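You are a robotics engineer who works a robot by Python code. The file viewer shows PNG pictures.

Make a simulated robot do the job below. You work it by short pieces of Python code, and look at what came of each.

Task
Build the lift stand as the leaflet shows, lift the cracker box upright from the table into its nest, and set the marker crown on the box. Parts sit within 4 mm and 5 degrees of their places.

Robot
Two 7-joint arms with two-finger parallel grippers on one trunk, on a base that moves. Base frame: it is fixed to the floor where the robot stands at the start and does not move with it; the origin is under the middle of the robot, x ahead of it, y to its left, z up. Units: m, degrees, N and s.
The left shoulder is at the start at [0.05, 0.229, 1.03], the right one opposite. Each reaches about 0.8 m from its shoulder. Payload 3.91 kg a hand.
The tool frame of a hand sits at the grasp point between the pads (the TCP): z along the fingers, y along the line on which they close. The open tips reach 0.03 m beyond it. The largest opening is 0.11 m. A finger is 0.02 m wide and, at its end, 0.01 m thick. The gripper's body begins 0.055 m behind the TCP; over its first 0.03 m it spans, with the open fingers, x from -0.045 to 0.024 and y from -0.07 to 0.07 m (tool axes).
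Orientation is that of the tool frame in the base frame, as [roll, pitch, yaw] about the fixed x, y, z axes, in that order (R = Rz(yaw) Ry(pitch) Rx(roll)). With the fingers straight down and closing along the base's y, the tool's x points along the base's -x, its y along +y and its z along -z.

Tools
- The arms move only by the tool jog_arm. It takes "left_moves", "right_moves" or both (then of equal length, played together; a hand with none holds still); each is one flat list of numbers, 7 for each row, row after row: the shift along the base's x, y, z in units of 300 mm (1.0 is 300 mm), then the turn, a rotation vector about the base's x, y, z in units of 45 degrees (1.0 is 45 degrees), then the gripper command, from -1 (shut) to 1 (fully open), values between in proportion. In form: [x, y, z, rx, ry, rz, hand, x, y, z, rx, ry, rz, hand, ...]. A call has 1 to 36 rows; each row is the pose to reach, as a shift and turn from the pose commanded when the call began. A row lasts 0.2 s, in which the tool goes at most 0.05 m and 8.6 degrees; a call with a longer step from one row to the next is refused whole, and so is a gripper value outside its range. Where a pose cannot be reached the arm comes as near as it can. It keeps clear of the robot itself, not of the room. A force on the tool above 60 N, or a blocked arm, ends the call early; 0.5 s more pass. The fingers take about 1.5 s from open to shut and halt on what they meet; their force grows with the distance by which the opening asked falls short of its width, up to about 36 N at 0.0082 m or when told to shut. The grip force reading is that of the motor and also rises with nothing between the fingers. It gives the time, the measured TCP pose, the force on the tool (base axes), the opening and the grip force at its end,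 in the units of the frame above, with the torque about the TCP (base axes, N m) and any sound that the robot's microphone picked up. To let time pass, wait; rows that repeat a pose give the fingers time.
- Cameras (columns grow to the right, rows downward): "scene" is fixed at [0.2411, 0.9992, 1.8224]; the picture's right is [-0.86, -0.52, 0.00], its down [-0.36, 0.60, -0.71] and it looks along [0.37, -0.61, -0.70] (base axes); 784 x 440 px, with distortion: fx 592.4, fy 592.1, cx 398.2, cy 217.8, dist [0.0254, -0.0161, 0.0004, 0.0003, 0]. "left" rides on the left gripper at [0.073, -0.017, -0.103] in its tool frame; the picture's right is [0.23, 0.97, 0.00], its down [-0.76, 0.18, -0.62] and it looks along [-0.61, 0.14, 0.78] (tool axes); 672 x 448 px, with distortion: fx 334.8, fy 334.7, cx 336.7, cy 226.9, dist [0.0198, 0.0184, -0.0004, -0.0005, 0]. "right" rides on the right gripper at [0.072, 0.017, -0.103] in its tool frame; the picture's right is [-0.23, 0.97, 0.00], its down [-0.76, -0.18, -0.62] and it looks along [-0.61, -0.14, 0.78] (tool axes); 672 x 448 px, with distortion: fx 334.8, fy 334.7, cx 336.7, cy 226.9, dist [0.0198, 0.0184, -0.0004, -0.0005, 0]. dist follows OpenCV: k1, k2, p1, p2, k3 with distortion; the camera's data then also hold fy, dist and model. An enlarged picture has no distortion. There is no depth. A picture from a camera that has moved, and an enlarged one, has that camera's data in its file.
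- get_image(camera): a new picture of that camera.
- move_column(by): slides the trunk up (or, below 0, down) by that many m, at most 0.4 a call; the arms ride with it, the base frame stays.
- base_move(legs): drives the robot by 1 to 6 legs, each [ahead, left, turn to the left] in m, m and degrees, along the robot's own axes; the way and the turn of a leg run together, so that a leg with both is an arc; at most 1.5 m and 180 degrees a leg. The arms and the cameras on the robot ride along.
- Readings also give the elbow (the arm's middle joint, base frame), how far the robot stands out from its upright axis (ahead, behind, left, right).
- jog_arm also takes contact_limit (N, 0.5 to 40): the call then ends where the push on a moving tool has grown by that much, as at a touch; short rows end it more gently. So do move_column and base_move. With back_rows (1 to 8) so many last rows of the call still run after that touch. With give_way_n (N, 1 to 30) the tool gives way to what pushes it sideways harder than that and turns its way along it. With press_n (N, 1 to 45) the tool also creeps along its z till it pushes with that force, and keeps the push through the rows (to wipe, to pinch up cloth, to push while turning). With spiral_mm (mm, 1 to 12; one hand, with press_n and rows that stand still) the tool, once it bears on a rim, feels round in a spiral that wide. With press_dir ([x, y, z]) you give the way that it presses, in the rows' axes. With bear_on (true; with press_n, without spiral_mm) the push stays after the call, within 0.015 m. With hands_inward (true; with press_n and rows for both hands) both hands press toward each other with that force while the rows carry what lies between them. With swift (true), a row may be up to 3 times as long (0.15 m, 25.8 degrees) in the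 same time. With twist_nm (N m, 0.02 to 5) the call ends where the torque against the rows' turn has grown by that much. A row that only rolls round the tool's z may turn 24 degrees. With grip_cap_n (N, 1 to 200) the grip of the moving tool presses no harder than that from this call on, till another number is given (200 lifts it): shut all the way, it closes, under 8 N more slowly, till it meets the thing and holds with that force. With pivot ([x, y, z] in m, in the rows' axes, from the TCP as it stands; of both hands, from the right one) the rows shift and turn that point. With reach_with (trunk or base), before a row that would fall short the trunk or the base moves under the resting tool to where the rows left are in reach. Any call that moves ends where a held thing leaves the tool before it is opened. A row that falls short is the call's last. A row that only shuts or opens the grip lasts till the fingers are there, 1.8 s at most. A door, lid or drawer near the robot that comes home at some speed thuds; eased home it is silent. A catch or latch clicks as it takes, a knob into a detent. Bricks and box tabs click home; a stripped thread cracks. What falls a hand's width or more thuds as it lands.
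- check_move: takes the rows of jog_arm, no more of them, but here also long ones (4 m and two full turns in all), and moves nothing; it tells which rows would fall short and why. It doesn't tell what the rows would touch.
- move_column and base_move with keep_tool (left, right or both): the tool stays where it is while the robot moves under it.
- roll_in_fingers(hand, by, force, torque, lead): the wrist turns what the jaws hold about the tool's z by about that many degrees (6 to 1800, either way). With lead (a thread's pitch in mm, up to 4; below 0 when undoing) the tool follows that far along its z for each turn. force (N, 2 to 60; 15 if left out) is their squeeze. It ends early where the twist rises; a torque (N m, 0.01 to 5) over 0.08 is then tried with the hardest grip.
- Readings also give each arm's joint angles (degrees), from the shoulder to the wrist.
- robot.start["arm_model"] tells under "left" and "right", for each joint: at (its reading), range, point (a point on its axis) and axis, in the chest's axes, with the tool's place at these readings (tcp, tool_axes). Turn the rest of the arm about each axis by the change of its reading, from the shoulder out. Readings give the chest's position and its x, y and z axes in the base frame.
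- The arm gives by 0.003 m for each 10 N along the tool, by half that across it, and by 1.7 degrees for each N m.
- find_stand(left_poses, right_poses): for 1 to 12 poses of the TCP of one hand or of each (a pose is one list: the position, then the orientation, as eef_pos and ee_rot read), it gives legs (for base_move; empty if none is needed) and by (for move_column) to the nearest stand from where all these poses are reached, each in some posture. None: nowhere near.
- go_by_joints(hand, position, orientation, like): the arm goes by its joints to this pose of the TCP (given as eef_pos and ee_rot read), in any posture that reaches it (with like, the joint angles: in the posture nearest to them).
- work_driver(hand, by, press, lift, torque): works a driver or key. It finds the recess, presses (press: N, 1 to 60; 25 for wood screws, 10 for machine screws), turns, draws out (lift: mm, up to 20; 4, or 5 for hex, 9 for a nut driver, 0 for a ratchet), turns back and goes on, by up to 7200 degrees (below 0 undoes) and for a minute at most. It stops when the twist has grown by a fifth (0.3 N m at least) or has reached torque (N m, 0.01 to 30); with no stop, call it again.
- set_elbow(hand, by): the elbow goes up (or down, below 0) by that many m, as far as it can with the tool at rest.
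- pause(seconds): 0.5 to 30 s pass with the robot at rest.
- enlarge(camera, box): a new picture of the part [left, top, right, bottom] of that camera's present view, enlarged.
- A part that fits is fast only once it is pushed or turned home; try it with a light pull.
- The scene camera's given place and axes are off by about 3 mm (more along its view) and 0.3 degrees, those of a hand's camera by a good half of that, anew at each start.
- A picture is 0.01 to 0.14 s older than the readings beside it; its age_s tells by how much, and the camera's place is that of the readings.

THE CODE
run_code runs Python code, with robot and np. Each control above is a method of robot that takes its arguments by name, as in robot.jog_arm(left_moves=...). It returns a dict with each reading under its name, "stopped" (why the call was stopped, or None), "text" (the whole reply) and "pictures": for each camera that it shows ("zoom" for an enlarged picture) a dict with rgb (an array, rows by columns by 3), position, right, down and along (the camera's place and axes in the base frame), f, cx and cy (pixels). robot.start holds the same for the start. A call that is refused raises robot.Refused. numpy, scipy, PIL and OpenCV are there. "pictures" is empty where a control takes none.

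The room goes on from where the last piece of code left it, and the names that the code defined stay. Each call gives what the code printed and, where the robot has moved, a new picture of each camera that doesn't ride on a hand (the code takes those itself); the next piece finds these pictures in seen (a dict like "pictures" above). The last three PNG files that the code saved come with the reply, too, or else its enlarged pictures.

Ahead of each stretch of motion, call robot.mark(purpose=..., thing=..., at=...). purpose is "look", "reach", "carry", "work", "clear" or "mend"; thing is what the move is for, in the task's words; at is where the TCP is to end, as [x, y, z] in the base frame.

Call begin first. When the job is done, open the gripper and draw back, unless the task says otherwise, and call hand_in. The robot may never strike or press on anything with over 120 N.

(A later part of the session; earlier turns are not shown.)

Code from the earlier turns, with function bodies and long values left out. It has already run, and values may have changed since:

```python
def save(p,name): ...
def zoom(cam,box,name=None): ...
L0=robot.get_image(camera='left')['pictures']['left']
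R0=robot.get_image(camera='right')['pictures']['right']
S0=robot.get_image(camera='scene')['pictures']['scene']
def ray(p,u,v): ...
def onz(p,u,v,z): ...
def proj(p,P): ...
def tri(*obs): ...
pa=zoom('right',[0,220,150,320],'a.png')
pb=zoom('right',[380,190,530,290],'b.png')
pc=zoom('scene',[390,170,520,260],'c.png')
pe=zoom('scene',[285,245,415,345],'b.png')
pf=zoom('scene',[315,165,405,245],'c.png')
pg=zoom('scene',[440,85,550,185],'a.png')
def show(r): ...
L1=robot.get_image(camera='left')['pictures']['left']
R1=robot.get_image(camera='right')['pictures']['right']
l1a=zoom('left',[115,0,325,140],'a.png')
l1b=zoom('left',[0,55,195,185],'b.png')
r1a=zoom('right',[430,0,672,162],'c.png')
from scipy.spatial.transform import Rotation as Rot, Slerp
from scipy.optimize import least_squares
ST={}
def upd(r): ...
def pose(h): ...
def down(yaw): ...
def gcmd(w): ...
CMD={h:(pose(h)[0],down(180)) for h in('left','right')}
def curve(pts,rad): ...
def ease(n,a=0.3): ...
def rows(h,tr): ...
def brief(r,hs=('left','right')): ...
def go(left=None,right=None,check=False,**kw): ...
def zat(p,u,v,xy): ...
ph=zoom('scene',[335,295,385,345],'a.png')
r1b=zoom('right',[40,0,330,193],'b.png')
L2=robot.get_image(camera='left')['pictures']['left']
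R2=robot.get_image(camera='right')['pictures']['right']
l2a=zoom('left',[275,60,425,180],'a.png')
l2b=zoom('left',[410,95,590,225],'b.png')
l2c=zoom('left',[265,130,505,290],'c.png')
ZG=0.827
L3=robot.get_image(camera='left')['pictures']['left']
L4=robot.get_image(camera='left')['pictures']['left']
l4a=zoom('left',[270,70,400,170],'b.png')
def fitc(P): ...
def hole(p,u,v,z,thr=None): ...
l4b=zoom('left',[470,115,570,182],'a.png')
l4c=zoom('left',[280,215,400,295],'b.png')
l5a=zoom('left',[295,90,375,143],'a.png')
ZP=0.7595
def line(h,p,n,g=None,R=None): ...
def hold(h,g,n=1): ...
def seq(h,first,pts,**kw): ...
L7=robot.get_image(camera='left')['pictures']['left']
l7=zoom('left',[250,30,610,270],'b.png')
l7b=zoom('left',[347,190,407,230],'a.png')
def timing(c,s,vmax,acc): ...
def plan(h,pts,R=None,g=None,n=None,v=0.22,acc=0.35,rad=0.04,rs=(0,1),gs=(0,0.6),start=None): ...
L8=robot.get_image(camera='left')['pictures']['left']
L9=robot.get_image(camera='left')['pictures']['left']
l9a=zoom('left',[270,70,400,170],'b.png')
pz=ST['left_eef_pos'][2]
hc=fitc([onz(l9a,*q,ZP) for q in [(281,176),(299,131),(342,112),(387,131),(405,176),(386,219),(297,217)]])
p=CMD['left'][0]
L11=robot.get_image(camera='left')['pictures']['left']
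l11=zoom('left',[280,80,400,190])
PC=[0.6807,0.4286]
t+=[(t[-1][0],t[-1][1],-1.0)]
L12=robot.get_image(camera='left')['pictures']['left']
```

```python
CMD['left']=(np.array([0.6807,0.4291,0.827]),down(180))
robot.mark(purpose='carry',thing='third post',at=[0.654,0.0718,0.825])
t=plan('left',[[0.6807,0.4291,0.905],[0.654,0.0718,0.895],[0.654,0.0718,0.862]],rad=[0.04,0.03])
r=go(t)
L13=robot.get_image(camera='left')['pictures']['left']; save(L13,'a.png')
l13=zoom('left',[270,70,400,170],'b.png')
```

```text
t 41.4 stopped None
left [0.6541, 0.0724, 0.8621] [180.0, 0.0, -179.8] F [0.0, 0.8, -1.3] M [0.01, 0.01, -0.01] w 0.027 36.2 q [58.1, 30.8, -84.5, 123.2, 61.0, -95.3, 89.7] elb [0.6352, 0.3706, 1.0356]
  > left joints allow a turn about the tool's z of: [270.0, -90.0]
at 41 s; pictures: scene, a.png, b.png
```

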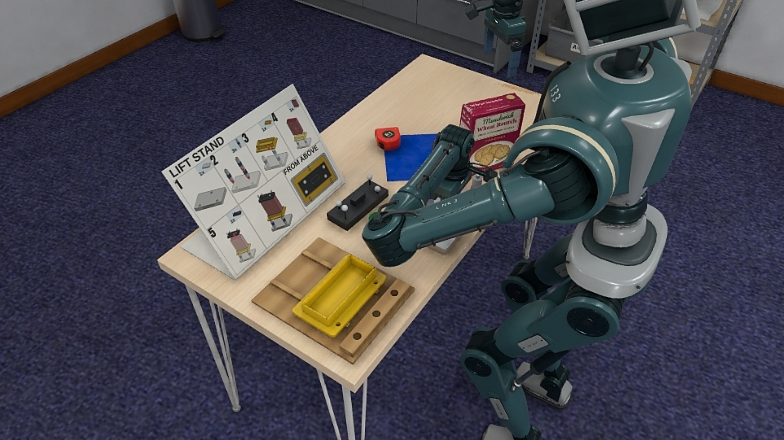

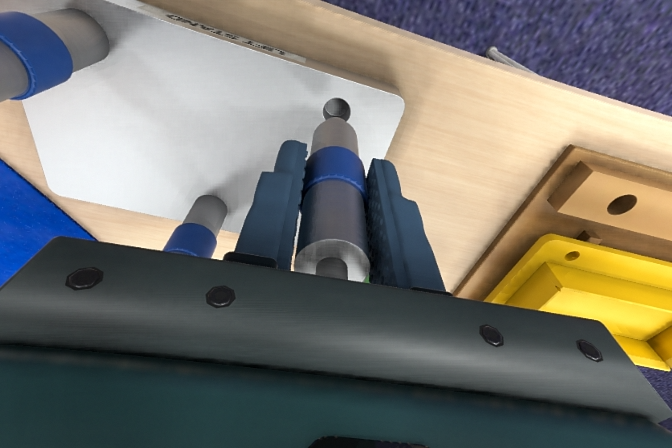

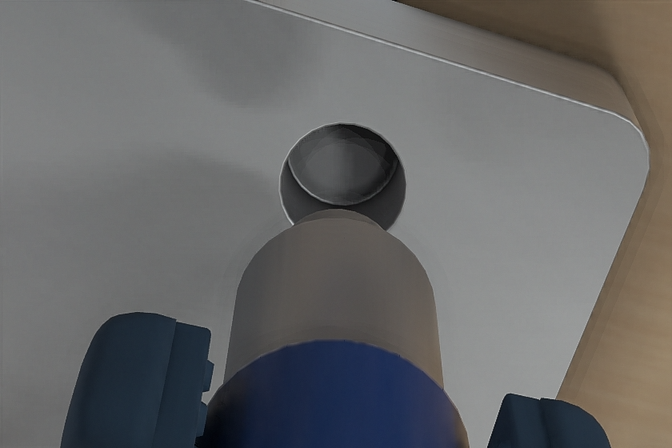

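```python
pz=ST['left_eef_pos'][2]
hc=fitc([onz(l13,*q,ZP) for q in [(279,186),(297,142),(342,123),(388,142),(406,186),(388,230),(293,225)]])
fc=fitc([onz(l13,*q,pz-0.0635) for q in [(237,292),(254,257),(293,226),(337,217),(382,229),(420,262),(434,298)]])
pg_=fitc([onz(l13,*q,pz-0.0775) for q in [(294,225),(312,214),(337,209),(360,214),(381,227)]])
d=hc[0]-0.5*(fc[0]+pg_[0]); print(hc,fc,pg_,d)
assert np.linalg.norm(d)<0.003
p=CMD['left'][0]+np.array([d[0]+0.0003,d[1],0])
t=[(np.array([p[0],p[1],z]),down(180),-1.0) for z in [0.852,0.844,0.839,0.835,0.831,0.827,0.823,0.819]]
r=go(t,contact_limit=7)
l14=zoom('left',[270,80,400,170],'a.png')
```

```text
(array([0.6544, 0.0712]), np.float64(0.00867628586086118)) (array([0.6556, 0.0706]), np.float64(0.011700081659823456)) (array([0.656 , 0.0708]), np.float64(0.007820727533526611)) [-0.0014  0.0005]
t 44.0 stopped stopped in row 8 (left hand): the force on the tool changed by as much as was asked; the commanded pose now lies on the row's line, as far along as the tool got
left [0.6529, 0.0716, 0.8243] [180.0, 0.0, -179.9] F [-0.4, 0.7, 0.7] M [0.02, 0.0, -0.01] w 0.027 35.7 q [55.1, 30.8, -88.1, 119.9, 56.0, -90.8, 88.3] elb [0.6258, 0.3717, 1.0223]
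  > left joints allow a turn about the tool's z of: [280.0, -110.0]
  > stopped in row 8 (left hand): the force on the tool changed by as much as was asked; the commanded pose now lies on the row's line, as far along as the tool got
at 44 s; pictures: scene, a.png
```

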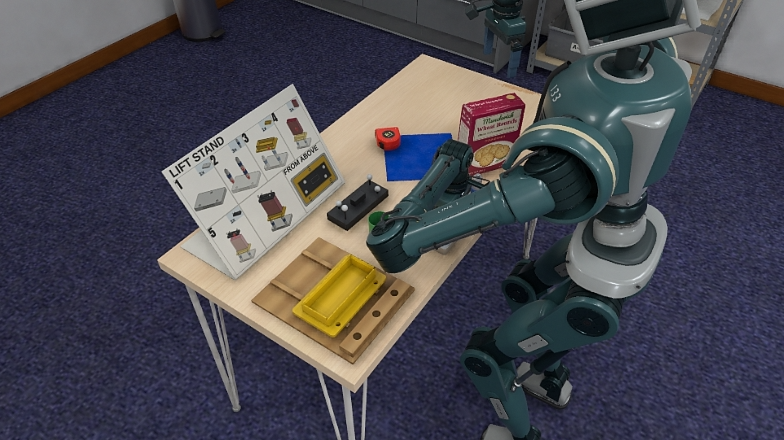

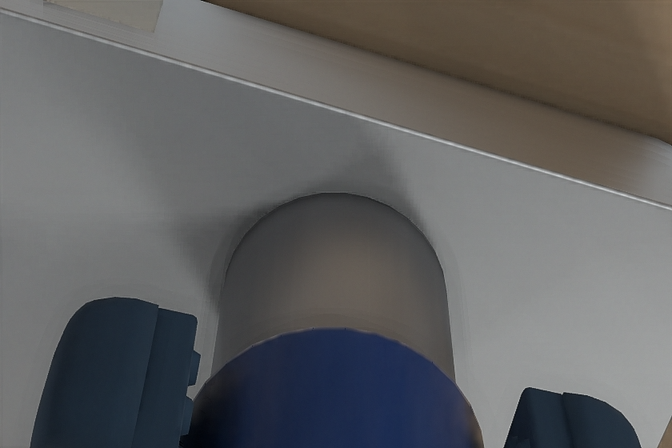

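```python
HC=np.array([0.654,0.0715])
CMD['left']=(np.array([0.6530,0.0722,0.8238]),down(180))
p=CMD['left'][0]
robot.mark(purpose='clear',thing='third post',at=[p[0],p[1],0.915])
r=go(seq('left',hold('left',gcmd(0.048)),[[p[0],p[1],0.915]],n=4))
L15=robot.get_image(camera='left')['pictures']['left']; save(L15,'a.png')
l15a=zoom('left',[280,80,400,190]); l15b=zoom('left',[0,0,300,280])
NC=np.array([0.776,0.3544])
robot.mark(purpose='reach',thing='nest',at=[NC[0],NC[1],0.806])
t=plan('left',[[NC[0],NC[1],0.925],[NC[0],NC[1],0.87]],R=down(86.9),g=gcmd(0.098),rad=0.05,rs=(0.05,0.95),gs=(0.2,0.8))
go(t,check=True)
r=go(t)
L16=robot.get_image(camera='left')['pictures']['left']; save(L16,'b.png')
```

```text
t 45.8 stopped None
left [0.6519, 0.0719, 0.916] [180.0, 0.1, -179.9] F [0.1, -0.3, 0.2] M [-0.01, 0.01, 0.02] w 0.0479 0.0 q [62.4, 30.0, -79.0, 127.5, 68.7, -101.4, 92.9] elb [0.6484, 0.3656, 1.0564]
  > left joints allow a turn about the tool's z of: [270.0, -80.0]
16 rows: every row is in reach
t 49.3 stopped None
left [0.7756, 0.3528, 0.8703] [179.8, -0.2, 86.8] F [-0.6, -0.2, 0.5] M [0.03, 0.01, -0.02] w 0.0986 0.0 q [65.3, 67.3, -80.7, 102.7, 77.4, -78.9, -57.4] elb [0.5277, 0.5101, 1.121]
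  > left joints allow a turn about the tool's z of: [110.0, -230.0]
at 49 s; pictures: scene, a.png, b.png
```

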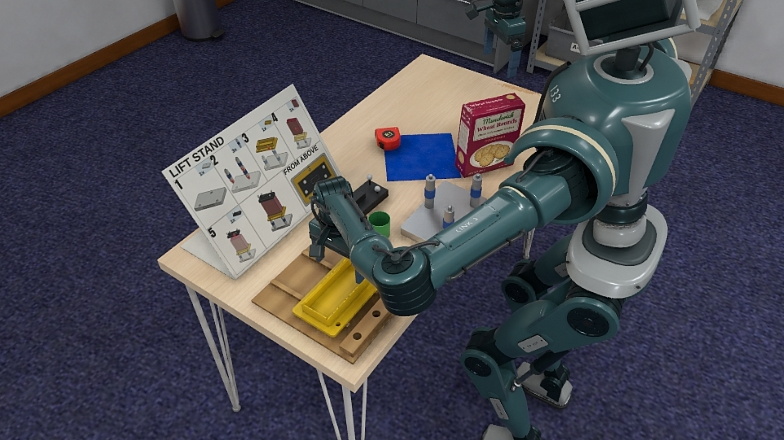

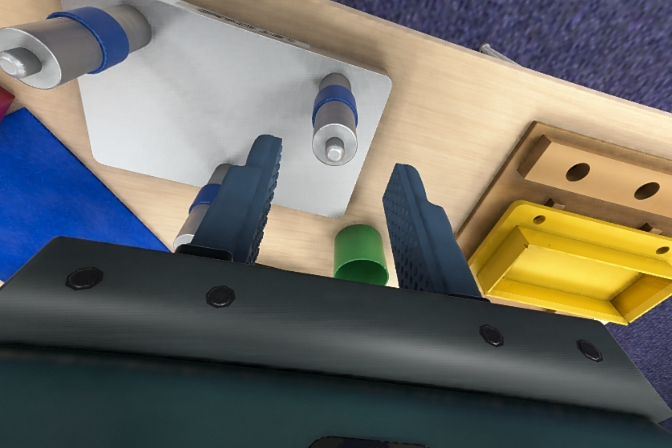

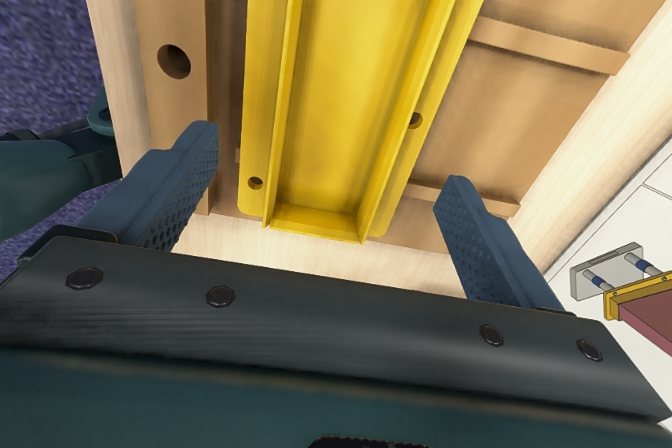

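```python
l16a=zoom('left',[225,150,405,270],'a.png')
l16b=zoom('left',[370,85,475,155],'b.png')
l16c=zoom('left',[230,0,500,180],'c.png')
```

```text
at 49 s; pictures: a.png, b.png, c.png
```

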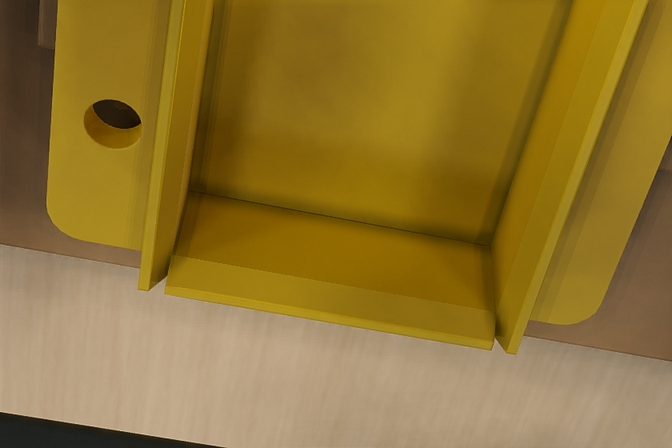

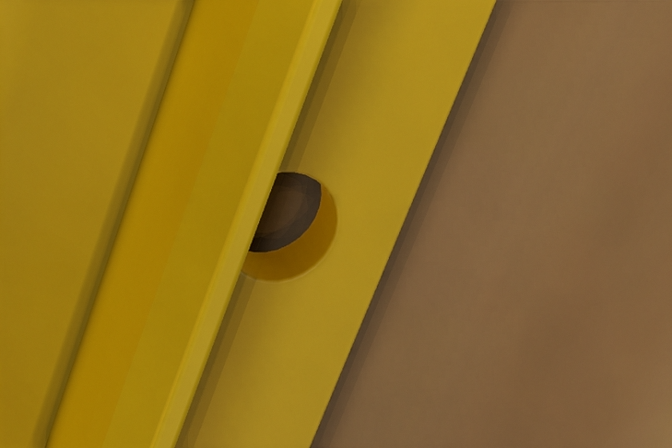

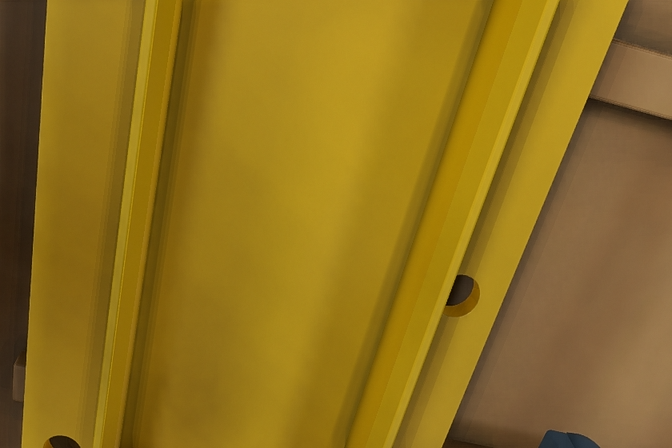

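```python
print('R hole',tri((l16a,113,123),(l2a,221,312)),tri((l16a,113,123),(l1a,198,168)))
print('wall corner F',tri((l16a,139,290),(l2c,84,106)),'B',tri((l16a,515,354),(l2c,40,289)))
print('floor corner B',tri((l16a,491,246),(l2c,73,234)))
for z in (0.764,0.766):
    print(z,'R',fitc([onz(l16a,*q,z) for q in [(84,122),(112,99),(142,124),(113,148)]]),'far',fitc([onz(l16b,*q,z) for q in [(280,173),(320,181),(338,218),(318,263),(275,281),(243,274)]]))
    print(' floor',onz(l16a,189,190,z),onz(l16a,491,246,z))
for z in (0.793,0.795):
    print(z,'front wall',onz(l16a,139,290,z),onz(l16c,146,0,z),'back',onz(l16a,515,354,z),onz(l16c,560,0,z))
print('pins',onz(L15,335,154,0.866),onz(L15,10,62,0.866),onz(L11,336,152,0.866))
```

```text
R hole (array([0.7268, 0.2882, 0.7598]), [0.0011, 0.0011]) (array([0.7261, 0.2853, 0.7564]), [0.0016, 0.0016])
wall corner F (array([0.7377, 0.2713, 0.7899]), [0.0013, 0.0013]) B (array([0.8108, 0.2673, 0.7888]), [0.0008, 0.0008])
floor corner B (array([0.8054, 0.2746, 0.7633]), [0.0002, 0.0002])
0.764 R (array([0.7268, 0.2916]), np.float64(0.005556820533186055)) far (array([0.8251, 0.3553]), np.float64(0.005595326397225436))
 floor [0.7422 0.2787 0.764 ] [0.805  0.2754 0.764 ]
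0.766 R (array([0.7272, 0.2929]), np.float64(0.005503772127147591)) far (array([0.8245, 0.356 ]), np.float64(0.005541910393448817))
 floor [0.7424 0.2801 0.766 ] [0.8046 0.2768 0.766 ]
0.793 front wall [0.7373 0.2752 0.793 ] [0.7442 0.4075 0.793 ] back [0.8091 0.2716 0.793 ] [0.8176 0.4203 0.793 ]
0.795 front wall [0.7376 0.2768 0.795 ] [0.7444 0.4077 0.795 ] back [0.8086 0.2733 0.795 ] [0.8169 0.4204 0.795 ]
pins [0.6535 0.0714 0.866 ] [ 0.6455 -0.0673  0.866 ] [ 0.7463 -0.0041  0.866 ]
at 49 s; pictures: none, as the robot has not moved
```

```python
def camR(p): return np.stack([p['right'],p['down'],p['along']],1)
def vkey(p): return tuple(np.round(p['position'],4))
def camname(p):
    if abs(p['position'][2]-1.8224)<1e-3: return 'scene'
    return p.get('cam')
for q in [L0,L1,L2,L3,L4,L7,L8,L9,L11,L12,L13,L15,L16,l1a,l1b,l2a,l2b,l2c,l4a,l4b,l4c,l5a,l7,l7b,l9a,l11,l13,l15a,l15b,l16a,l16b,l16c]: q['cam']='left'
for q in [R0,R1,R2,pa,pb,r1a,r1b]: q['cam']='right'
OBS={
 'pinA':[(l2a,294,300),(l1a,64,58),(pe,588,77)],
 'pinB':[(l2b,195,272),(l1a,316,135),(pe,503,171)],
 'pinC':[(l2b,553,371),(l1a,550,207),(pe,414,271),(ph,344,95)],
 'nL':[(l2b,220,302),(l1a,553,274),(pe,338,350),(ph,194,258)],
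 'nR':[(l2a,221,312),(l1a,198,168),(l16a,113,123),(L15,539,219),(L12,60.5,158.5),(L13,572.5,256)],
 'wFR':[(l2c,84,106),(l1a,122,211),(l16a,139,290)],
 'wBR':[(l2c,40,289),(l1a,129,390),(l16a,515,354)],
 'tall':[(l1b,242,392),(r1a,435,337),(pf,306,237)],
 'short':[(l1b,234,428),(r1a,351,397),(pf,273,212)],
 'short2':[(L11,333,247),(pf,487,131)],
 'crFL':[(l1b,333,325),(r1a,430,271),(pf,318,333)],
 'hA':[(l4a,337,111),(pb,247,307),(pc,487,171)],
 'hB':[(l9a,343,174),(l7,241,335),(r1a,69,28),(pc,264,175)],
 'hC':[(l4b,326,230),(l7,471,199),(l13,342.5,186),(pc,352,328)],
 'tA':[(l7,161,228),(L15,10,62)],
}
DIST=[('pinA','pinC',0.14),('nL','nR',0.14),('hA','hC',0.14)]
CAL={}
def adj(p,x6,dp=np.zeros(3),dr=np.zeros(3)):
    q=dict(p); R=camR(p); q['position']=np.array(p['position'])+R@x6[:3]+dp
    R2=Rot.from_rotvec(dr).as_matrix()@R@Rot.from_rotvec(x6[3:]).as_matrix()
    q['right'],q['down'],q['along']=R2.T; return q
def bundle(extra=None):
    names=list(OBS); cams=['left','right','scene']
    views=sorted({vkey(o[0]) for n in names for o in OBS[n] if camname(o[0])!='scene'})
    X0=np.concatenate([tri(*OBS[n])[0] for n in names]); nv=len(views)
    def res(x):
        c=x[:18].reshape(3,6); v=x[18:18+6*nv].reshape(nv,6); X=dict(zip(names,x[18+6*nv:].reshape(-1,3))); o=[]
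        for i,s in enumerate([(0.0018,0.003),(0.0018,0.003),(0.004,0.005)]): o+=list(c[i,:3]/s[0])+list(c[i,3:]/s[1])
        o+=list((v[:,:3]/0.0007).ravel())+list((v[:,3:]/0.001).ravel())
        for n in names:
            for p,u,w in OBS[n]:
                cn=camname(p); vv=v[views.index(vkey(p))] if cn!='scene' else np.zeros(6)
                q=adj(p,c[cams.index(cn)],vv[:3],vv[3:]); o+=list((proj(q,X[n])[0]-[u,w])/(1.5 if p['f']>600 else 0.9))
        for a,b,d in DIST: o.append((np.linalg.norm(X[a]-X[b])-d)/0.0005)
        if extra: o+=extra(X)
        return np.array(o)
    s=least_squares(res,np.r_[np.zeros(18+6*nv),X0],x_scale=0.001,loss='soft_l1')
    for i,cn in enumerate(cams): CAL[cn]=s.x[6*i:6*i+6]; print(cn,CAL[cn][:3]*1000,np.degrees(CAL[cn][3:]))
    X=dict(zip(names,s.x[18+6*nv:].reshape(-1,3))); print('rms',np.sqrt(np.mean(s.fun**2)),np.abs(s.fun).max())
    for n in names: print(n,X[n])
    return X
def ex(X): return [(X['pinA'][1]-0.2908)/0.001,(X['pinB'][1]-0.3593)/0.001,(X['pinC'][1]-0.4295)/0.001,(X['hA'][1]+0.0674)/0.001,(X['hB'][1]+0.0038)/0.001,(X['hC'][1]-0.072)/0.001,
  (X['hA'][2]-X['hB'][2])/0.0005,(X['hA'][2]-X['hC'][2])/0.0005,(X['nL'][2]-X['nR'][2])/0.0005,(X['pinA'][2]-X['pinC'][2])/0.0005,(X['pinB'][2]-X['pinC'][2])/0.0005,(X['wFR'][2]-X['wBR'][2])/0.0005]
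X=bundle(ex)
def C(p,cam=None): return adj(p,CAL[cam or camname(p)])
```

```text
left [ 0.2128 -0.2864  2.5996] [-0.1382  0.0184  0.0442]
right [-1.1573  0.9024 -0.7274] [-0.0142 -0.0573 -0.0022]
scene [-2.0845  0.122  -3.0697] [-0.2167  0.1678 -0.0828]
rms 0.47024156712224635 2.157294885911521
pinA [0.6755 0.2913 0.865 ]
pinB [0.6795 0.3609 0.8651]
pinC [0.6832 0.4305 0.865 ]
nL [0.7349 0.4276 0.7609]
nR [0.7277 0.2879 0.7609]
wFR [0.7387 0.2711 0.7904]
wBR [0.8107 0.2673 0.7902]
tall [0.9058 0.1515 0.7975]
short [0.9412 0.129  0.7773]
short2 [0.8891 0.0266 0.7737]
crFL [0.8914 0.168  0.7568]
hA [ 0.6479 -0.0676  0.7567]
hB [ 0.7475 -0.0034  0.7567]
hC [0.6558 0.0721 0.7569]
tA [ 0.648  -0.0673  0.8633]
at 49 s; pictures: none, as the robot has not moved
```

```python
CMD['left']=(np.array([0.7757,0.3538,0.8702]),down(86.9))
robot.mark(purpose='reach',thing='nest',at=[0.778,0.3555,0.802])
t=plan('left',[[0.778,0.3555,0.84],[0.778,0.3555,0.802]],R=down(87.0),rad=0.02)
t+=[(t[-1][0],t[-1][1],-1.0)]
r=go(t)
L17=robot.get_image(camera='left')['pictures']['left']; save(L17,'a.png')
l17=zoom('left',[150,100,480,320],'b.png')
```

```text
t 51.7 stopped None
left [0.7779, 0.3546, 0.8009] [180.0, -0.2, 86.8] F [0.4, 0.3, 0.9] M [-0.1, 0.17, -0.05] w 0.0737 36.1 q [58.5, 63.1, -83.0, 95.5, 73.1, -70.4, -58.7] elb [0.5342, 0.4971, 1.1001]
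  > left joints allow a turn about the tool's z of: [110.0, -230.0]
at 52 s; pictures: scene, a.png, b.png
```

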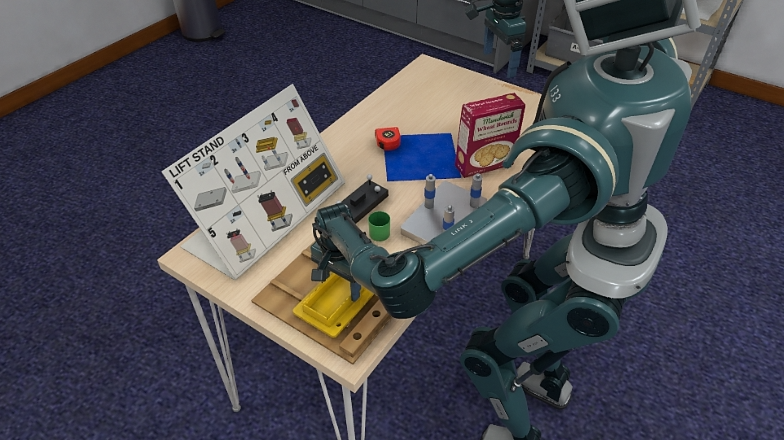

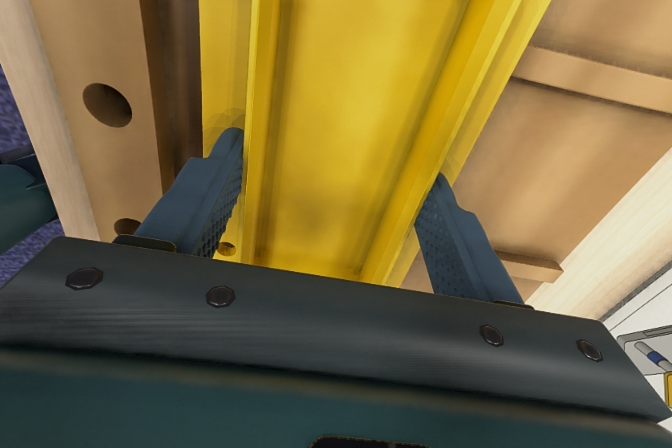

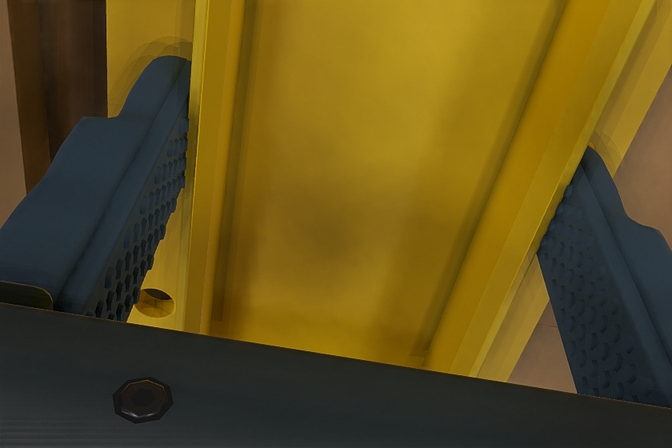

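```python
l17['cam']='left'; L17['cam']='left'
l17h=zoom('left',[200,228,260,268]); l17h['cam']='left'
print('R hole in grip',onz(C(l17),155,303,0.761))
CMD['left']=(np.array([0.778,0.3551,0.8015]),down(87.0))
NT=np.array([0.699,-0.001])
robot.mark(purpose='carry',thing='nest',at=[NT[0],NT[1],0.900])
t=plan('left',[[0.778,0.3551,0.955],[NT[0],NT[1],0.955],[NT[0],NT[1],0.92]],rad=[0.09,0.03],R=down(86.95))
print(np.array([x[0] for x in t]))
go(t,check=True)
r=go(t)
L18=robot.get_image(camera='left')['pictures']['left']; L18['cam']='left'; save(L18,'a.png')
l18h=zoom('left',[200,228,260,268],'b.png'); l18h['cam']='left'
save(l17h,'c.png')
```

```text
R hole in grip [0.7275 0.2891 0.761 ]
[[ 0.778   0.3551  0.8083]
 [ 0.778   0.3551  0.8285]
 [ 0.778   0.3551  0.8623]
 [ 0.777   0.3504  0.9016]
 [ 0.7737  0.3359  0.9294]
 [ 0.7684  0.312   0.9469]
 [ 0.7604  0.2758  0.9548]
 [ 0.751   0.2336  0.955 ]
 [ 0.7417  0.1914  0.955 ]
 [ 0.7323  0.1492  0.955 ]
 [ 0.7229  0.1069  0.955 ]
 [ 0.714   0.0665  0.955 ]
 [ 0.7069  0.0346  0.955 ]
 [ 0.702   0.0124  0.9519]
 [ 0.6994  0.001   0.9387]
 [ 0.699  -0.001   0.9248]
 [ 0.699  -0.001   0.92  ]]
17 rows: every row is in reach
t 55.4 stopped None
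left [0.6996, -0.0018, 0.921] [180.0, -0.2, 86.8] F [-0.3, -1.3, -3.7] M [0.0, 0.03, 0.0] w 0.0737 35.8 q [71.3, 16.3, -84.7, 109.6, 72.9, -96.0, -1.6] elb [0.6876, 0.2998, 1.0857]
  > left joints allow a turn about the tool's z of: [170.0, -180.0]
at 55 s; pictures: scene, a.png, b.png, c.png
```

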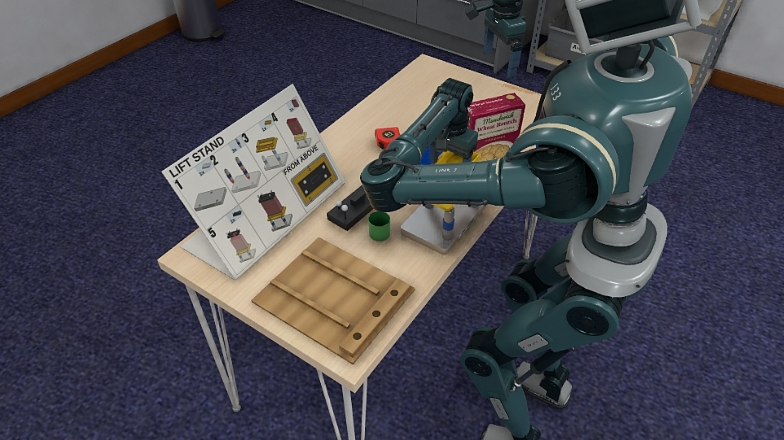

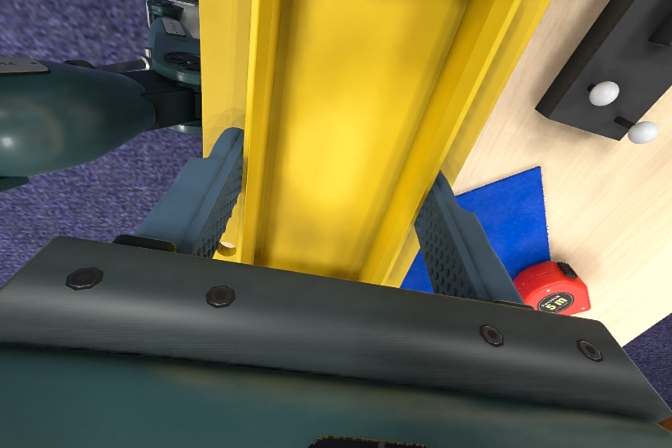

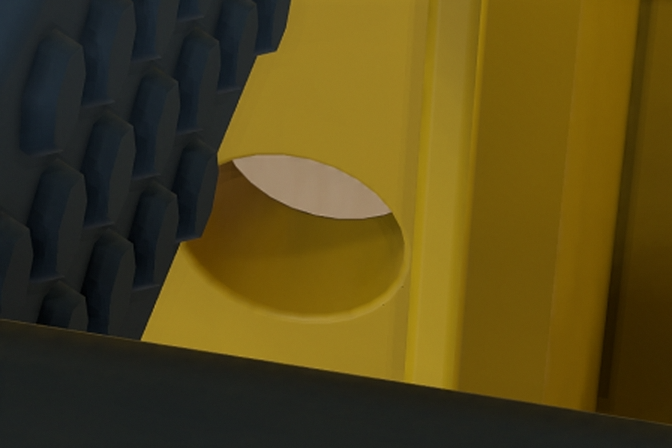

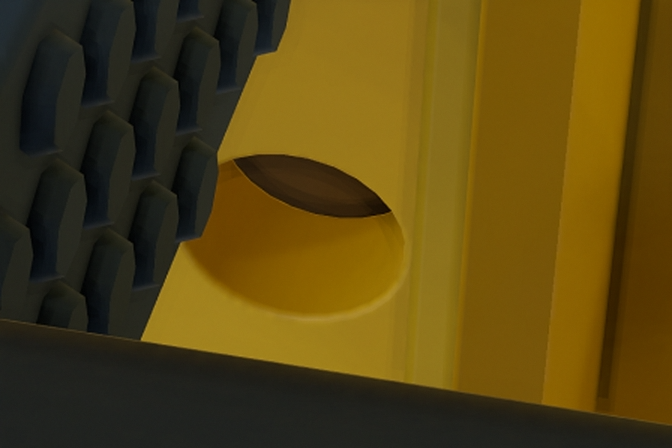

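```python
p=CMD['left'][0]+np.array([-0.0007,0.0002,0])
t=[(np.array([p[0],p[1],z]),CMD['left'][1],-1.0) for z in [0.916,0.912,0.909,0.906,0.903,0.900,0.897,0.894]]
r=go(t,contact_limit=7)
L19=robot.get_image(camera='left')['pictures']['left']; save(L19,'a.png')
l19h=zoom('left',[200,228,260,268],'b.png')
zoom('scene',[400,140,500,260],'c.png');
```

```text
t 57.7 stopped stopped in row 8 (left hand): the force on the tool changed by as much as was asked; the commanded pose now lies on the row's line, as far along as the tool got
left [0.6989, -0.0001, 0.9003] [180.0, -0.2, 86.8] F [-0.6, -1.0, -1.5] M [-0.02, -0.06, 0.02] w 0.0737 35.6 q [69.5, 16.5, -86.3, 108.7, 70.5, -94.2, -2.3] elb [0.6847, 0.297, 1.0758]
  > left joints allow a turn about the tool's z of: [170.0, -180.0]
  > stopped in row 8 (left hand): the force on the tool changed by as much as was asked; the commanded pose now lies on the row's line, as far along as the tool got
at 58 s; pictures: scene, a.png, b.png, c.png
```

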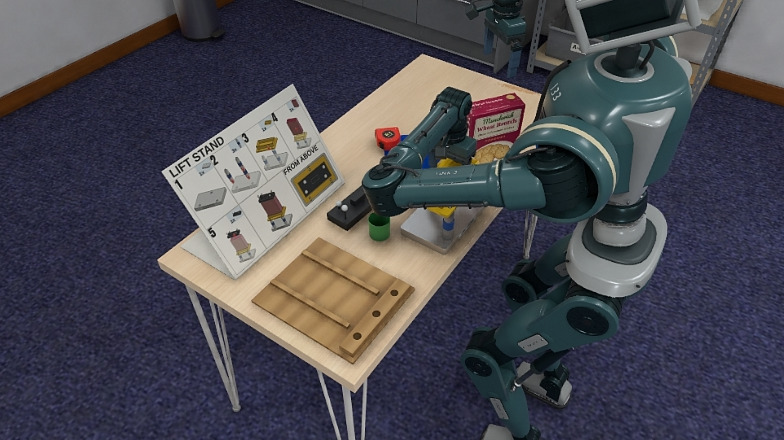

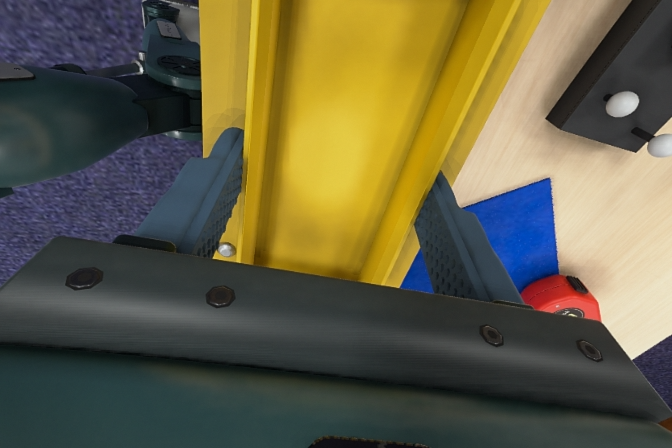

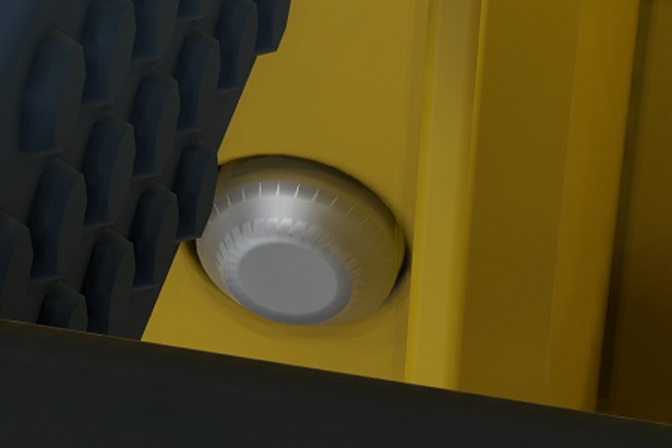

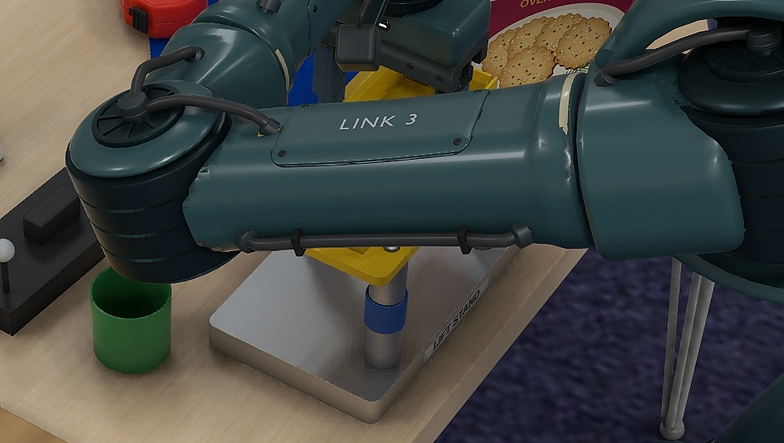

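```python
CMD['left']=(np.array([0.6986,-0.0007,0.8998]),CMD['left'][1])
p=CMD['left'][0]
robot.mark(purpose='clear',thing='nest',at=[p[0],p[1],0.96])
r=go(seq('left',hold('left',gcmd(0.092)),[[p[0],p[1],0.96]],n=4))
L20=robot.get_image(camera='left')['pictures']['left']; L20['cam']='left'; save(L20,'a.png')
l20=zoom('left',[200,90,470,270],'b.png'); l20['cam']='left'
R3=robot.get_image(camera='right')['pictures']['right']; R3['cam']='right'
r3=zoom('right',[190,0,490,200],'c.png'); r3['cam']='right'
```

```text
t 59.2 stopped None
left [0.6986, -0.0005, 0.9615] [179.9, -0.2, 86.8] F [0.2, 0.1, 0.1] M [0.02, 0.03, -0.05] w 0.0913 0.1 q [74.5, 16.0, -80.6, 111.3, 77.6, -100.1, -0.2] elb [0.6938, 0.2947, 1.1041]
  > left joints allow a turn about the tool's z of: [170.0, -170.0]
at 59 s; pictures: scene, a.png, b.png, c.png
```

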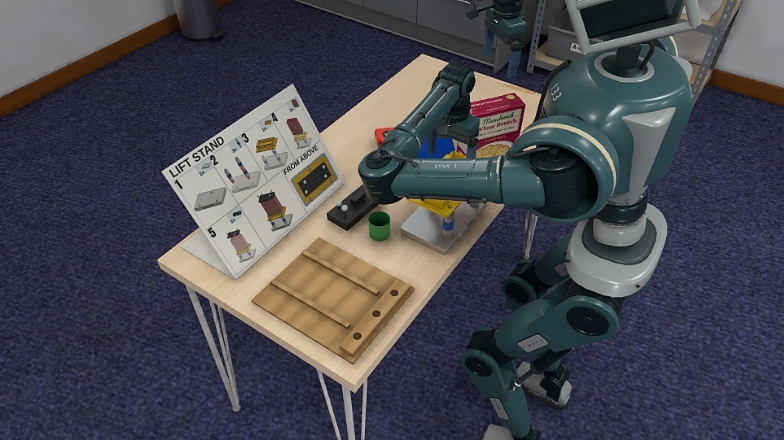

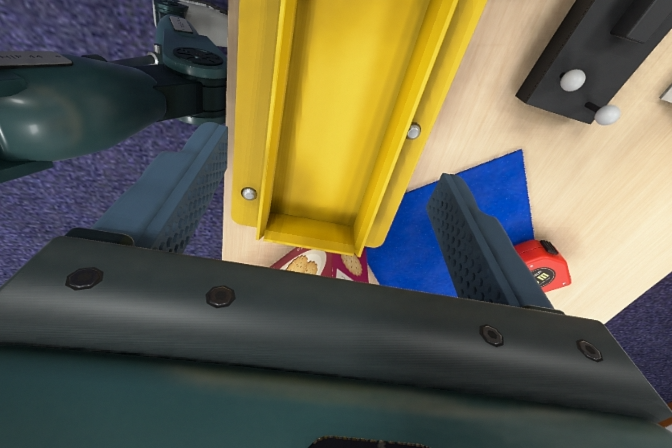

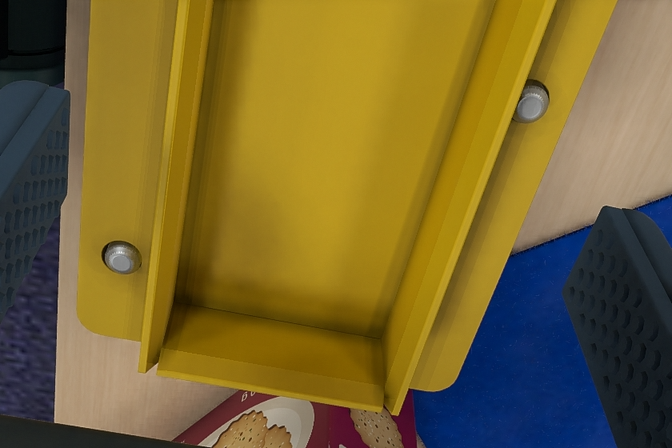

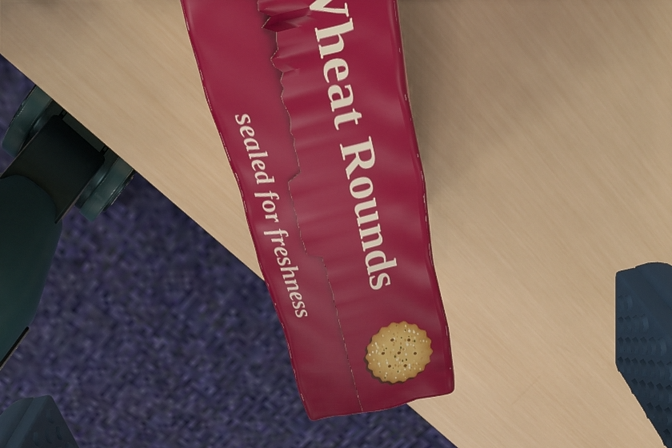

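```python
OBS.update({
 'logo':[(r3,398,351),(r1b,121,91),(pg,460,53)],
 'bBR':[(r3,454,392),(r1b,52,120),(pg,478,34)],
 'bFR':[(r3,310,420),(pg,526,87)],
 'bBL':[(r1b,519,301),(pg,248,85)],
 'bFL':[(r1b,566,150),(pg,294,135)],
 'bFLb':[(r1b,619,57),(pg,255,411),(L4,189,155),(L7,200,144)],
 'short2':[(L11,333,247),(pf,487,131),(L18,603,93.5),(L20,573,80)],
 'med':[(pf,444,66),(L18,644,132),(L20,608,115)],
 'tA':[(l7,161,228),(L15,10,62),(l20,121,263)],
 'tB':[(L11,336,152),(l20,533,108)],
 'cloth':[(r1b,431,340),(pg,197,212)],
})
del OBS['cloth']
X=bundle(ex)
T=np.array([X[k] for k in('bFL','bFR','bBR','bBL')])
print('centre',T.mean(0),'len',np.linalg.norm(T[0]-T[1]),np.linalg.norm(T[2]-T[3]),'w',np.linalg.norm(T[0]-T[3]),np.linalg.norm(T[1]-T[2]))
d=T[0]-T[1]+T[3]-T[2]; print('yaw',np.degrees(np.arctan2(d[1],d[0])))
B=[onz(C(pg),*q,0.738) for q in [(215,358),(255,411),(473,353)]]; print(B,(B[0]+B[2])/2,np.degrees(np.arctan2(*(B[1]-B[2])[1::-1])),np.linalg.norm(B[1]-B[2]),np.linalg.norm(B[1]-B[0]))
print('nest floor',onz(C(l20),174,303,0.859),onz(C(l20),382,341,0.859))
print('nest top',onz(C(l20),140,372,0.888),onz(C(l20),399,414,0.888),onz(C(l20),178,0,0.888),onz(C(l20),556,0,0.888))
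```

```text
left [ 0.5415 -0.1     2.351 ] [-0.1305  0.0246  0.0828]
right [-0.1247  0.2196 -0.885 ] [-0.0575 -0.0996  0.0448]
scene [-4.1882 -0.2912 -4.6434] [-0.2277  0.2585 -0.1298]
rms 0.49715540250188683 2.096852421312557
pinA [0.6754 0.2915 0.8652]
pinB [0.6794 0.3611 0.8653]
pinC [0.6832 0.4308 0.8653]
nL [0.7348 0.4278 0.7611]
nR [0.7276 0.2881 0.761 ]
wFR [0.7386 0.2713 0.7905]
wBR [0.8106 0.2675 0.7903]
tall [0.9055 0.1517 0.7978]
short [0.9409 0.1293 0.7776]
short2 [0.8882 0.0273 0.7743]
crFL [0.8911 0.1682 0.7571]
hA [ 0.6474 -0.0673  0.7576]
hB [ 0.747  -0.0029  0.7576]
hC [0.6554 0.0724 0.7577]
tA [ 0.6473 -0.0666  0.8642]
logo [ 0.6752 -0.3039  0.9459]
bBR [ 0.6768 -0.3321  0.9441]
bFR [ 0.6301 -0.2992  0.9409]
bBL [ 0.7681 -0.2062  0.947 ]
bFL [ 0.7226 -0.1729  0.9482]
bFLb [ 0.7255 -0.1693  0.7403]
med [0.9239 0.0094 0.7864]
tB [ 0.7481 -0.0028  0.8634]
centre [ 0.6994 -0.2526  0.9451] len 0.1567642568380116 0.1555641356119998 w 0.056336719286068926 0.057189529127804443
yaw 53.9071533590223
[array([ 0.7726, -0.2046,  0.738 ]), array([ 0.7273, -0.1712,  0.738 ]), array([ 0.6322, -0.2958,  0.738 ])] [ 0.7024 -0.2502  0.738 ] 52.6650720929895 0.1567954520314536 0.056343383782279585
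nest floor [ 0.6626 -0.0823  0.859 ] [ 0.7275 -0.0861  0.859 ]
nest top [ 0.6577 -0.0857  0.888 ] [ 0.7318 -0.0893  0.888 ] [0.6626 0.0161 0.888 ] [0.7383 0.0292 0.888 ]
at 59 s; pictures: none, as the robot has not moved
```

```python
print('leaflet foot',onz(C(S0),236,279,0.74),onz(C(S0),345,183,0.74))
CMD['left']=(np.array([0.6986,-0.0006,0.9607]),CMD['left'][1])
print(CMD['right'][0],CMD['right'][1].as_euler('xyz',degrees=True),pose('right')[0],ST['right_ee_rot'])
BC=np.array([0.701,-0.2515])
robot.mark(purpose='reach',thing='cracker box',at=[BC[0],BC[1],0.918])
tl=plan('left',[[0.9147,0.0795,0.985]],R=down(83.2),g=gcmd(0.045),n=9)
tr_=plan('right',[[BC[0],BC[1],1.0],[BC[0],BC[1],0.918]],R=down(53.3),g=gcmd(0.085),n=9,rs=(0,0.6))
go(tl,tr_,check=True)
r=go(tl,tr_)
R4=robot.get_image(camera='right')['pictures']['right']; R4['cam']='right'; save(R4,'a.png')
L21=robot.get_image(camera='left')['pictures']['left']; L21['cam']='left'; save(L21,'b.png')
```

```text
leaflet foot [1.0227 0.4353 0.74  ] [0.998  0.0217 0.74  ]
[ 0.701 -0.25   1.09 ] [-180.     0.    52.9] [ 0.7005 -0.2505  1.0896] [-180.0, 0.0, 53.1]
9 rows: every row is in reach
t 61.6 stopped None
left [0.9142, 0.0804, 0.9849] [179.9, 0.1, 83.1] F [-0.6, 0.3, 0.3] M [0.02, -0.02, -0.02] w 0.0447 0.1 q [81.6, 14.9, -76.5, 65.1, 77.9, -96.5, -48.5] elb [0.7007, 0.2918, 1.1463]
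right [0.7009, -0.2511, 0.9188] [-179.9, 0.1, 53.7] F [0.3, 0.4, -0.5] M [0.0, -0.02, 0.02] w 0.0854 0.0 q [83.0, 65.8, -98.0, 126.4, -101.0, 80.2, 8.1] elb [0.5441, -0.5057, 1.162]
  > left joints allow a turn about the tool's z of: [120.0, -220.0]
  > right joints allow a turn about the tool's z of: [160.0, -180.0]
at 62 s; pictures: scene, a.png, b.png
```

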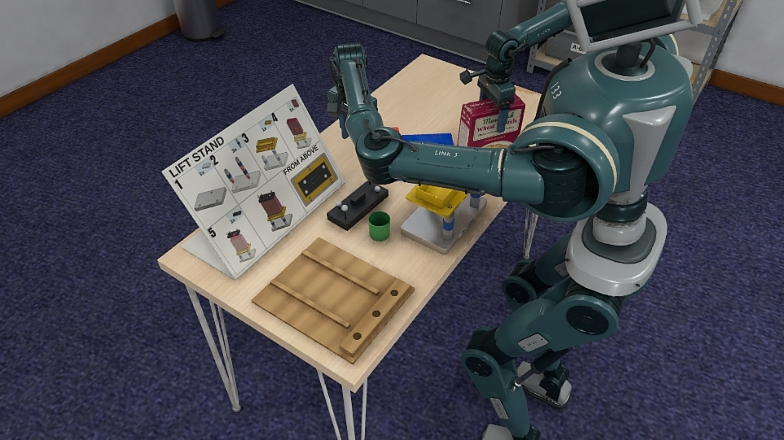

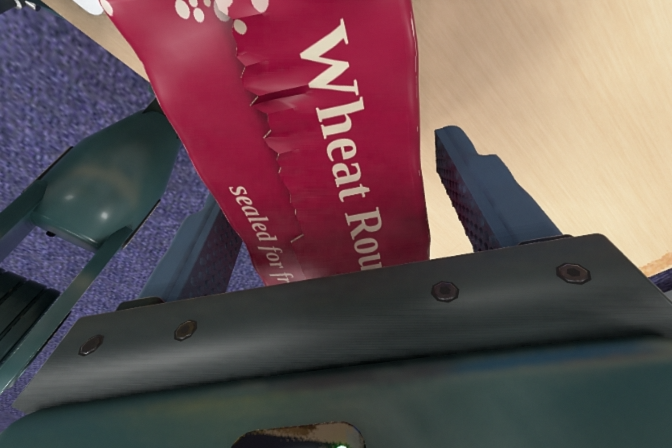

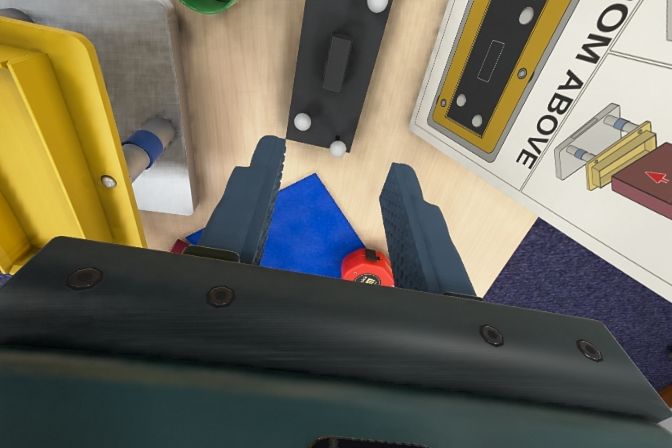

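```python
def intool(h,P):
    p,R=pose(h); return R.inv().apply(np.array(P)-p)
print([intool('right',onz(C(R4),*q,0.947)) for q in [(262,278),(145,70),(430,250),(416,40)]])
r=go(right=hold('right',-1.0,1),grip_cap_n=18)
R5=robot.get_image(camera='right')['pictures']['right']; R5['cam']='right'; save(R5,'a.png')
s5=zoom('scene',[440,50,560,160],'b.png')
l21=zoom('left',[235,0,475,160],'c.png'); l21['cam']='left'
```

```text
[array([-0.0016, -0.0261, -0.0282]), array([ 0.0634, -0.0267, -0.0283]), array([-0.0014,  0.0283, -0.0282]), array([ 0.0564,  0.0288, -0.0283])]
t 63.5 stopped None
right [0.7007, -0.251, 0.9187] [179.7, 0.1, 53.7] F [0.1, -1.4, 0.8] M [-0.1, -0.13, -0.02] w 0.0596 17.2 q [82.9, 65.7, -98.1, 126.7, -101.5, 80.3, 8.6] elb [0.544, -0.5003, 1.1671]
  > right joints allow a turn about the tool's z of: [160.0, -180.0]
at 64 s; pictures: scene, a.png, b.png, c.png
```

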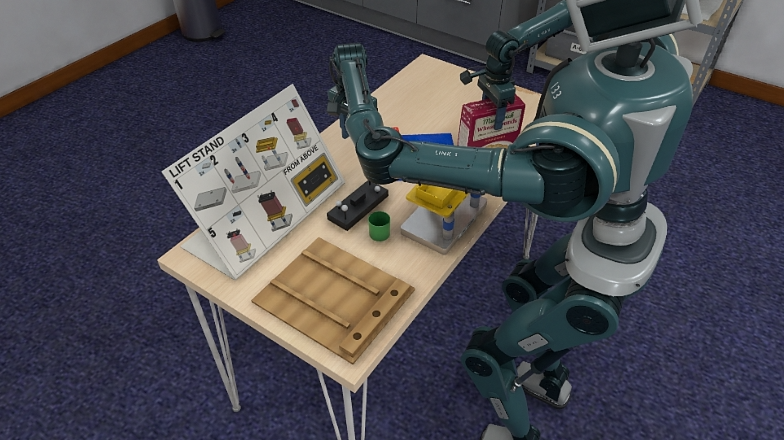

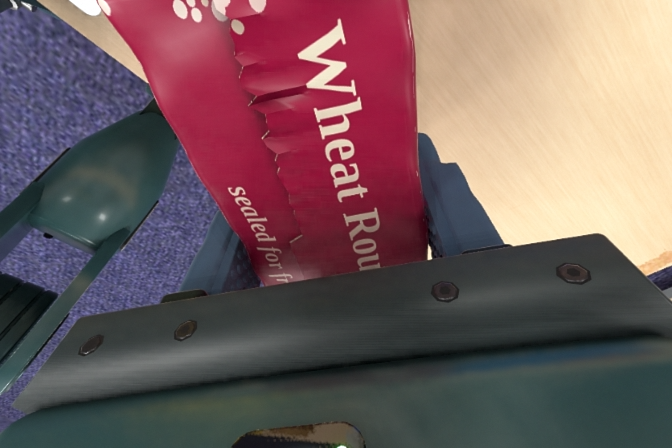

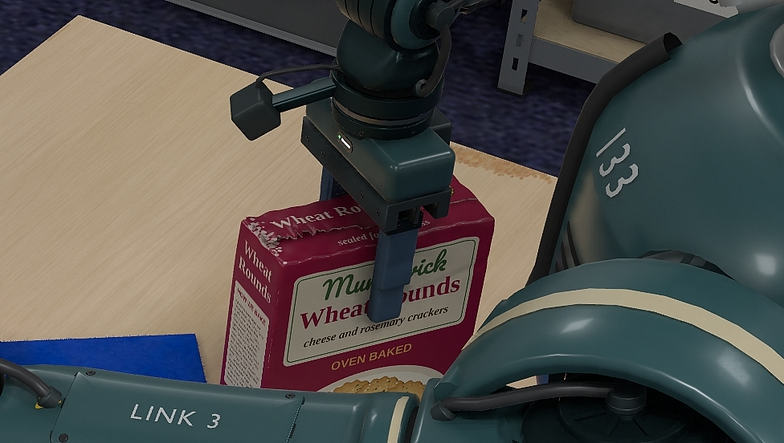

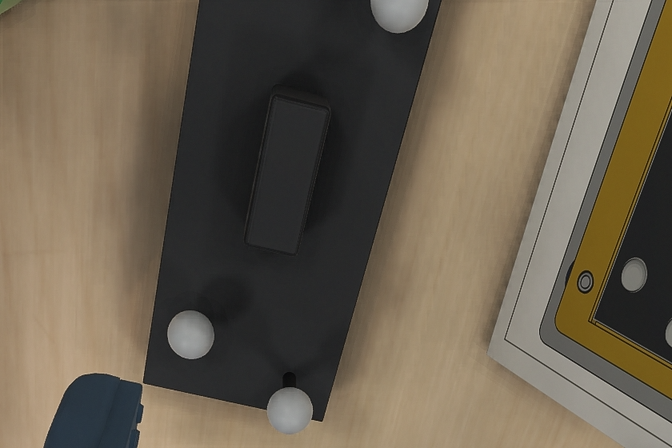

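```python
CMD['right']=(np.array([0.7009,-0.2512,0.9185]),down(53.5))
NB=np.array([0.6990,-0.0006])
robot.mark(purpose='carry',thing='cracker box',at=[NB[0],NB[1],1.04])
t=plan('right',[[0.7009,-0.2512,1.11],[NB[0],NB[1],1.11],[NB[0],NB[1],1.08]],R=down(86.7),rad=[0.07,0.03],rs=(0.15,0.85),v=0.18,acc=0.3)
print(np.array([x[0] for x in t]))
go(right=t,check=True)
```

```text
[[ 0.7009 -0.2512  0.9244]
 [ 0.7009 -0.2512  0.9421]
 [ 0.7009 -0.2512  0.9717]
 [ 0.7009 -0.2512  1.0074]
 [ 0.7009 -0.2511  1.0431]
 [ 0.7009 -0.2455  1.0741]
 [ 0.7007 -0.2313  1.0947]
 [ 0.7006 -0.2081  1.1067]
 [ 0.7003 -0.1743  1.11  ]
 [ 0.7    -0.1386  1.11  ]
 [ 0.6998 -0.1028  1.11  ]
 [ 0.6995 -0.0672  1.11  ]
 [ 0.6993 -0.037   1.11  ]
 [ 0.6991 -0.0155  1.1073]
 [ 0.699  -0.0037  1.0961]
 [ 0.699  -0.0008  1.0841]
 [ 0.699  -0.0006  1.08  ]]
17 rows: every row is in reach
at 64 s; pictures: scene
```

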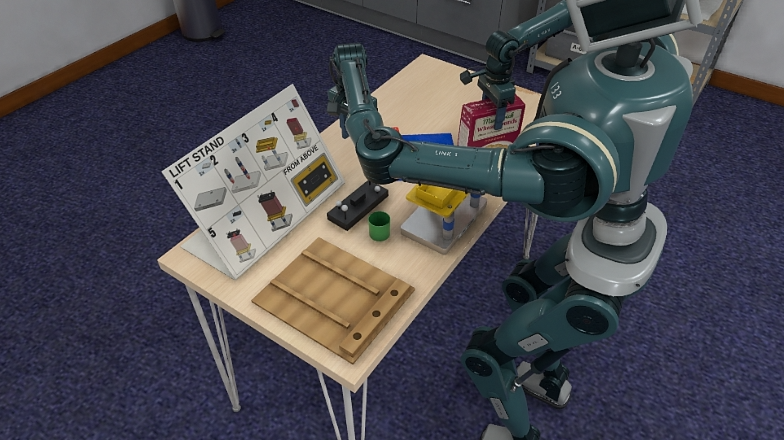

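```python
r=go(right=t)
R6=robot.get_image(camera='right')['pictures']['right']; R6['cam']='right'; save(R6,'a.png')
L22=robot.get_image(camera='left')['pictures']['left']; L22['cam']='left'; save(L22,'b.png')
s6=zoom('scene',[390,150,500,255],'c.png')
```

```text
t 67.4 stopped None
right [0.7002, -0.0026, 1.0794] [-179.9, 0.0, 86.8] F [0.5, -0.6, -5.1] M [0.0, -0.02, 0.02] w 0.0596 17.3 q [102.9, 17.3, -86.2, 109.1, -75.7, 93.1, 5.9] elb [0.6954, -0.3001, 1.2468]
  > right joints allow a turn about the tool's z of: [220.0, -180.0]
at 67 s; pictures: scene, a.png, b.png, c.png
```

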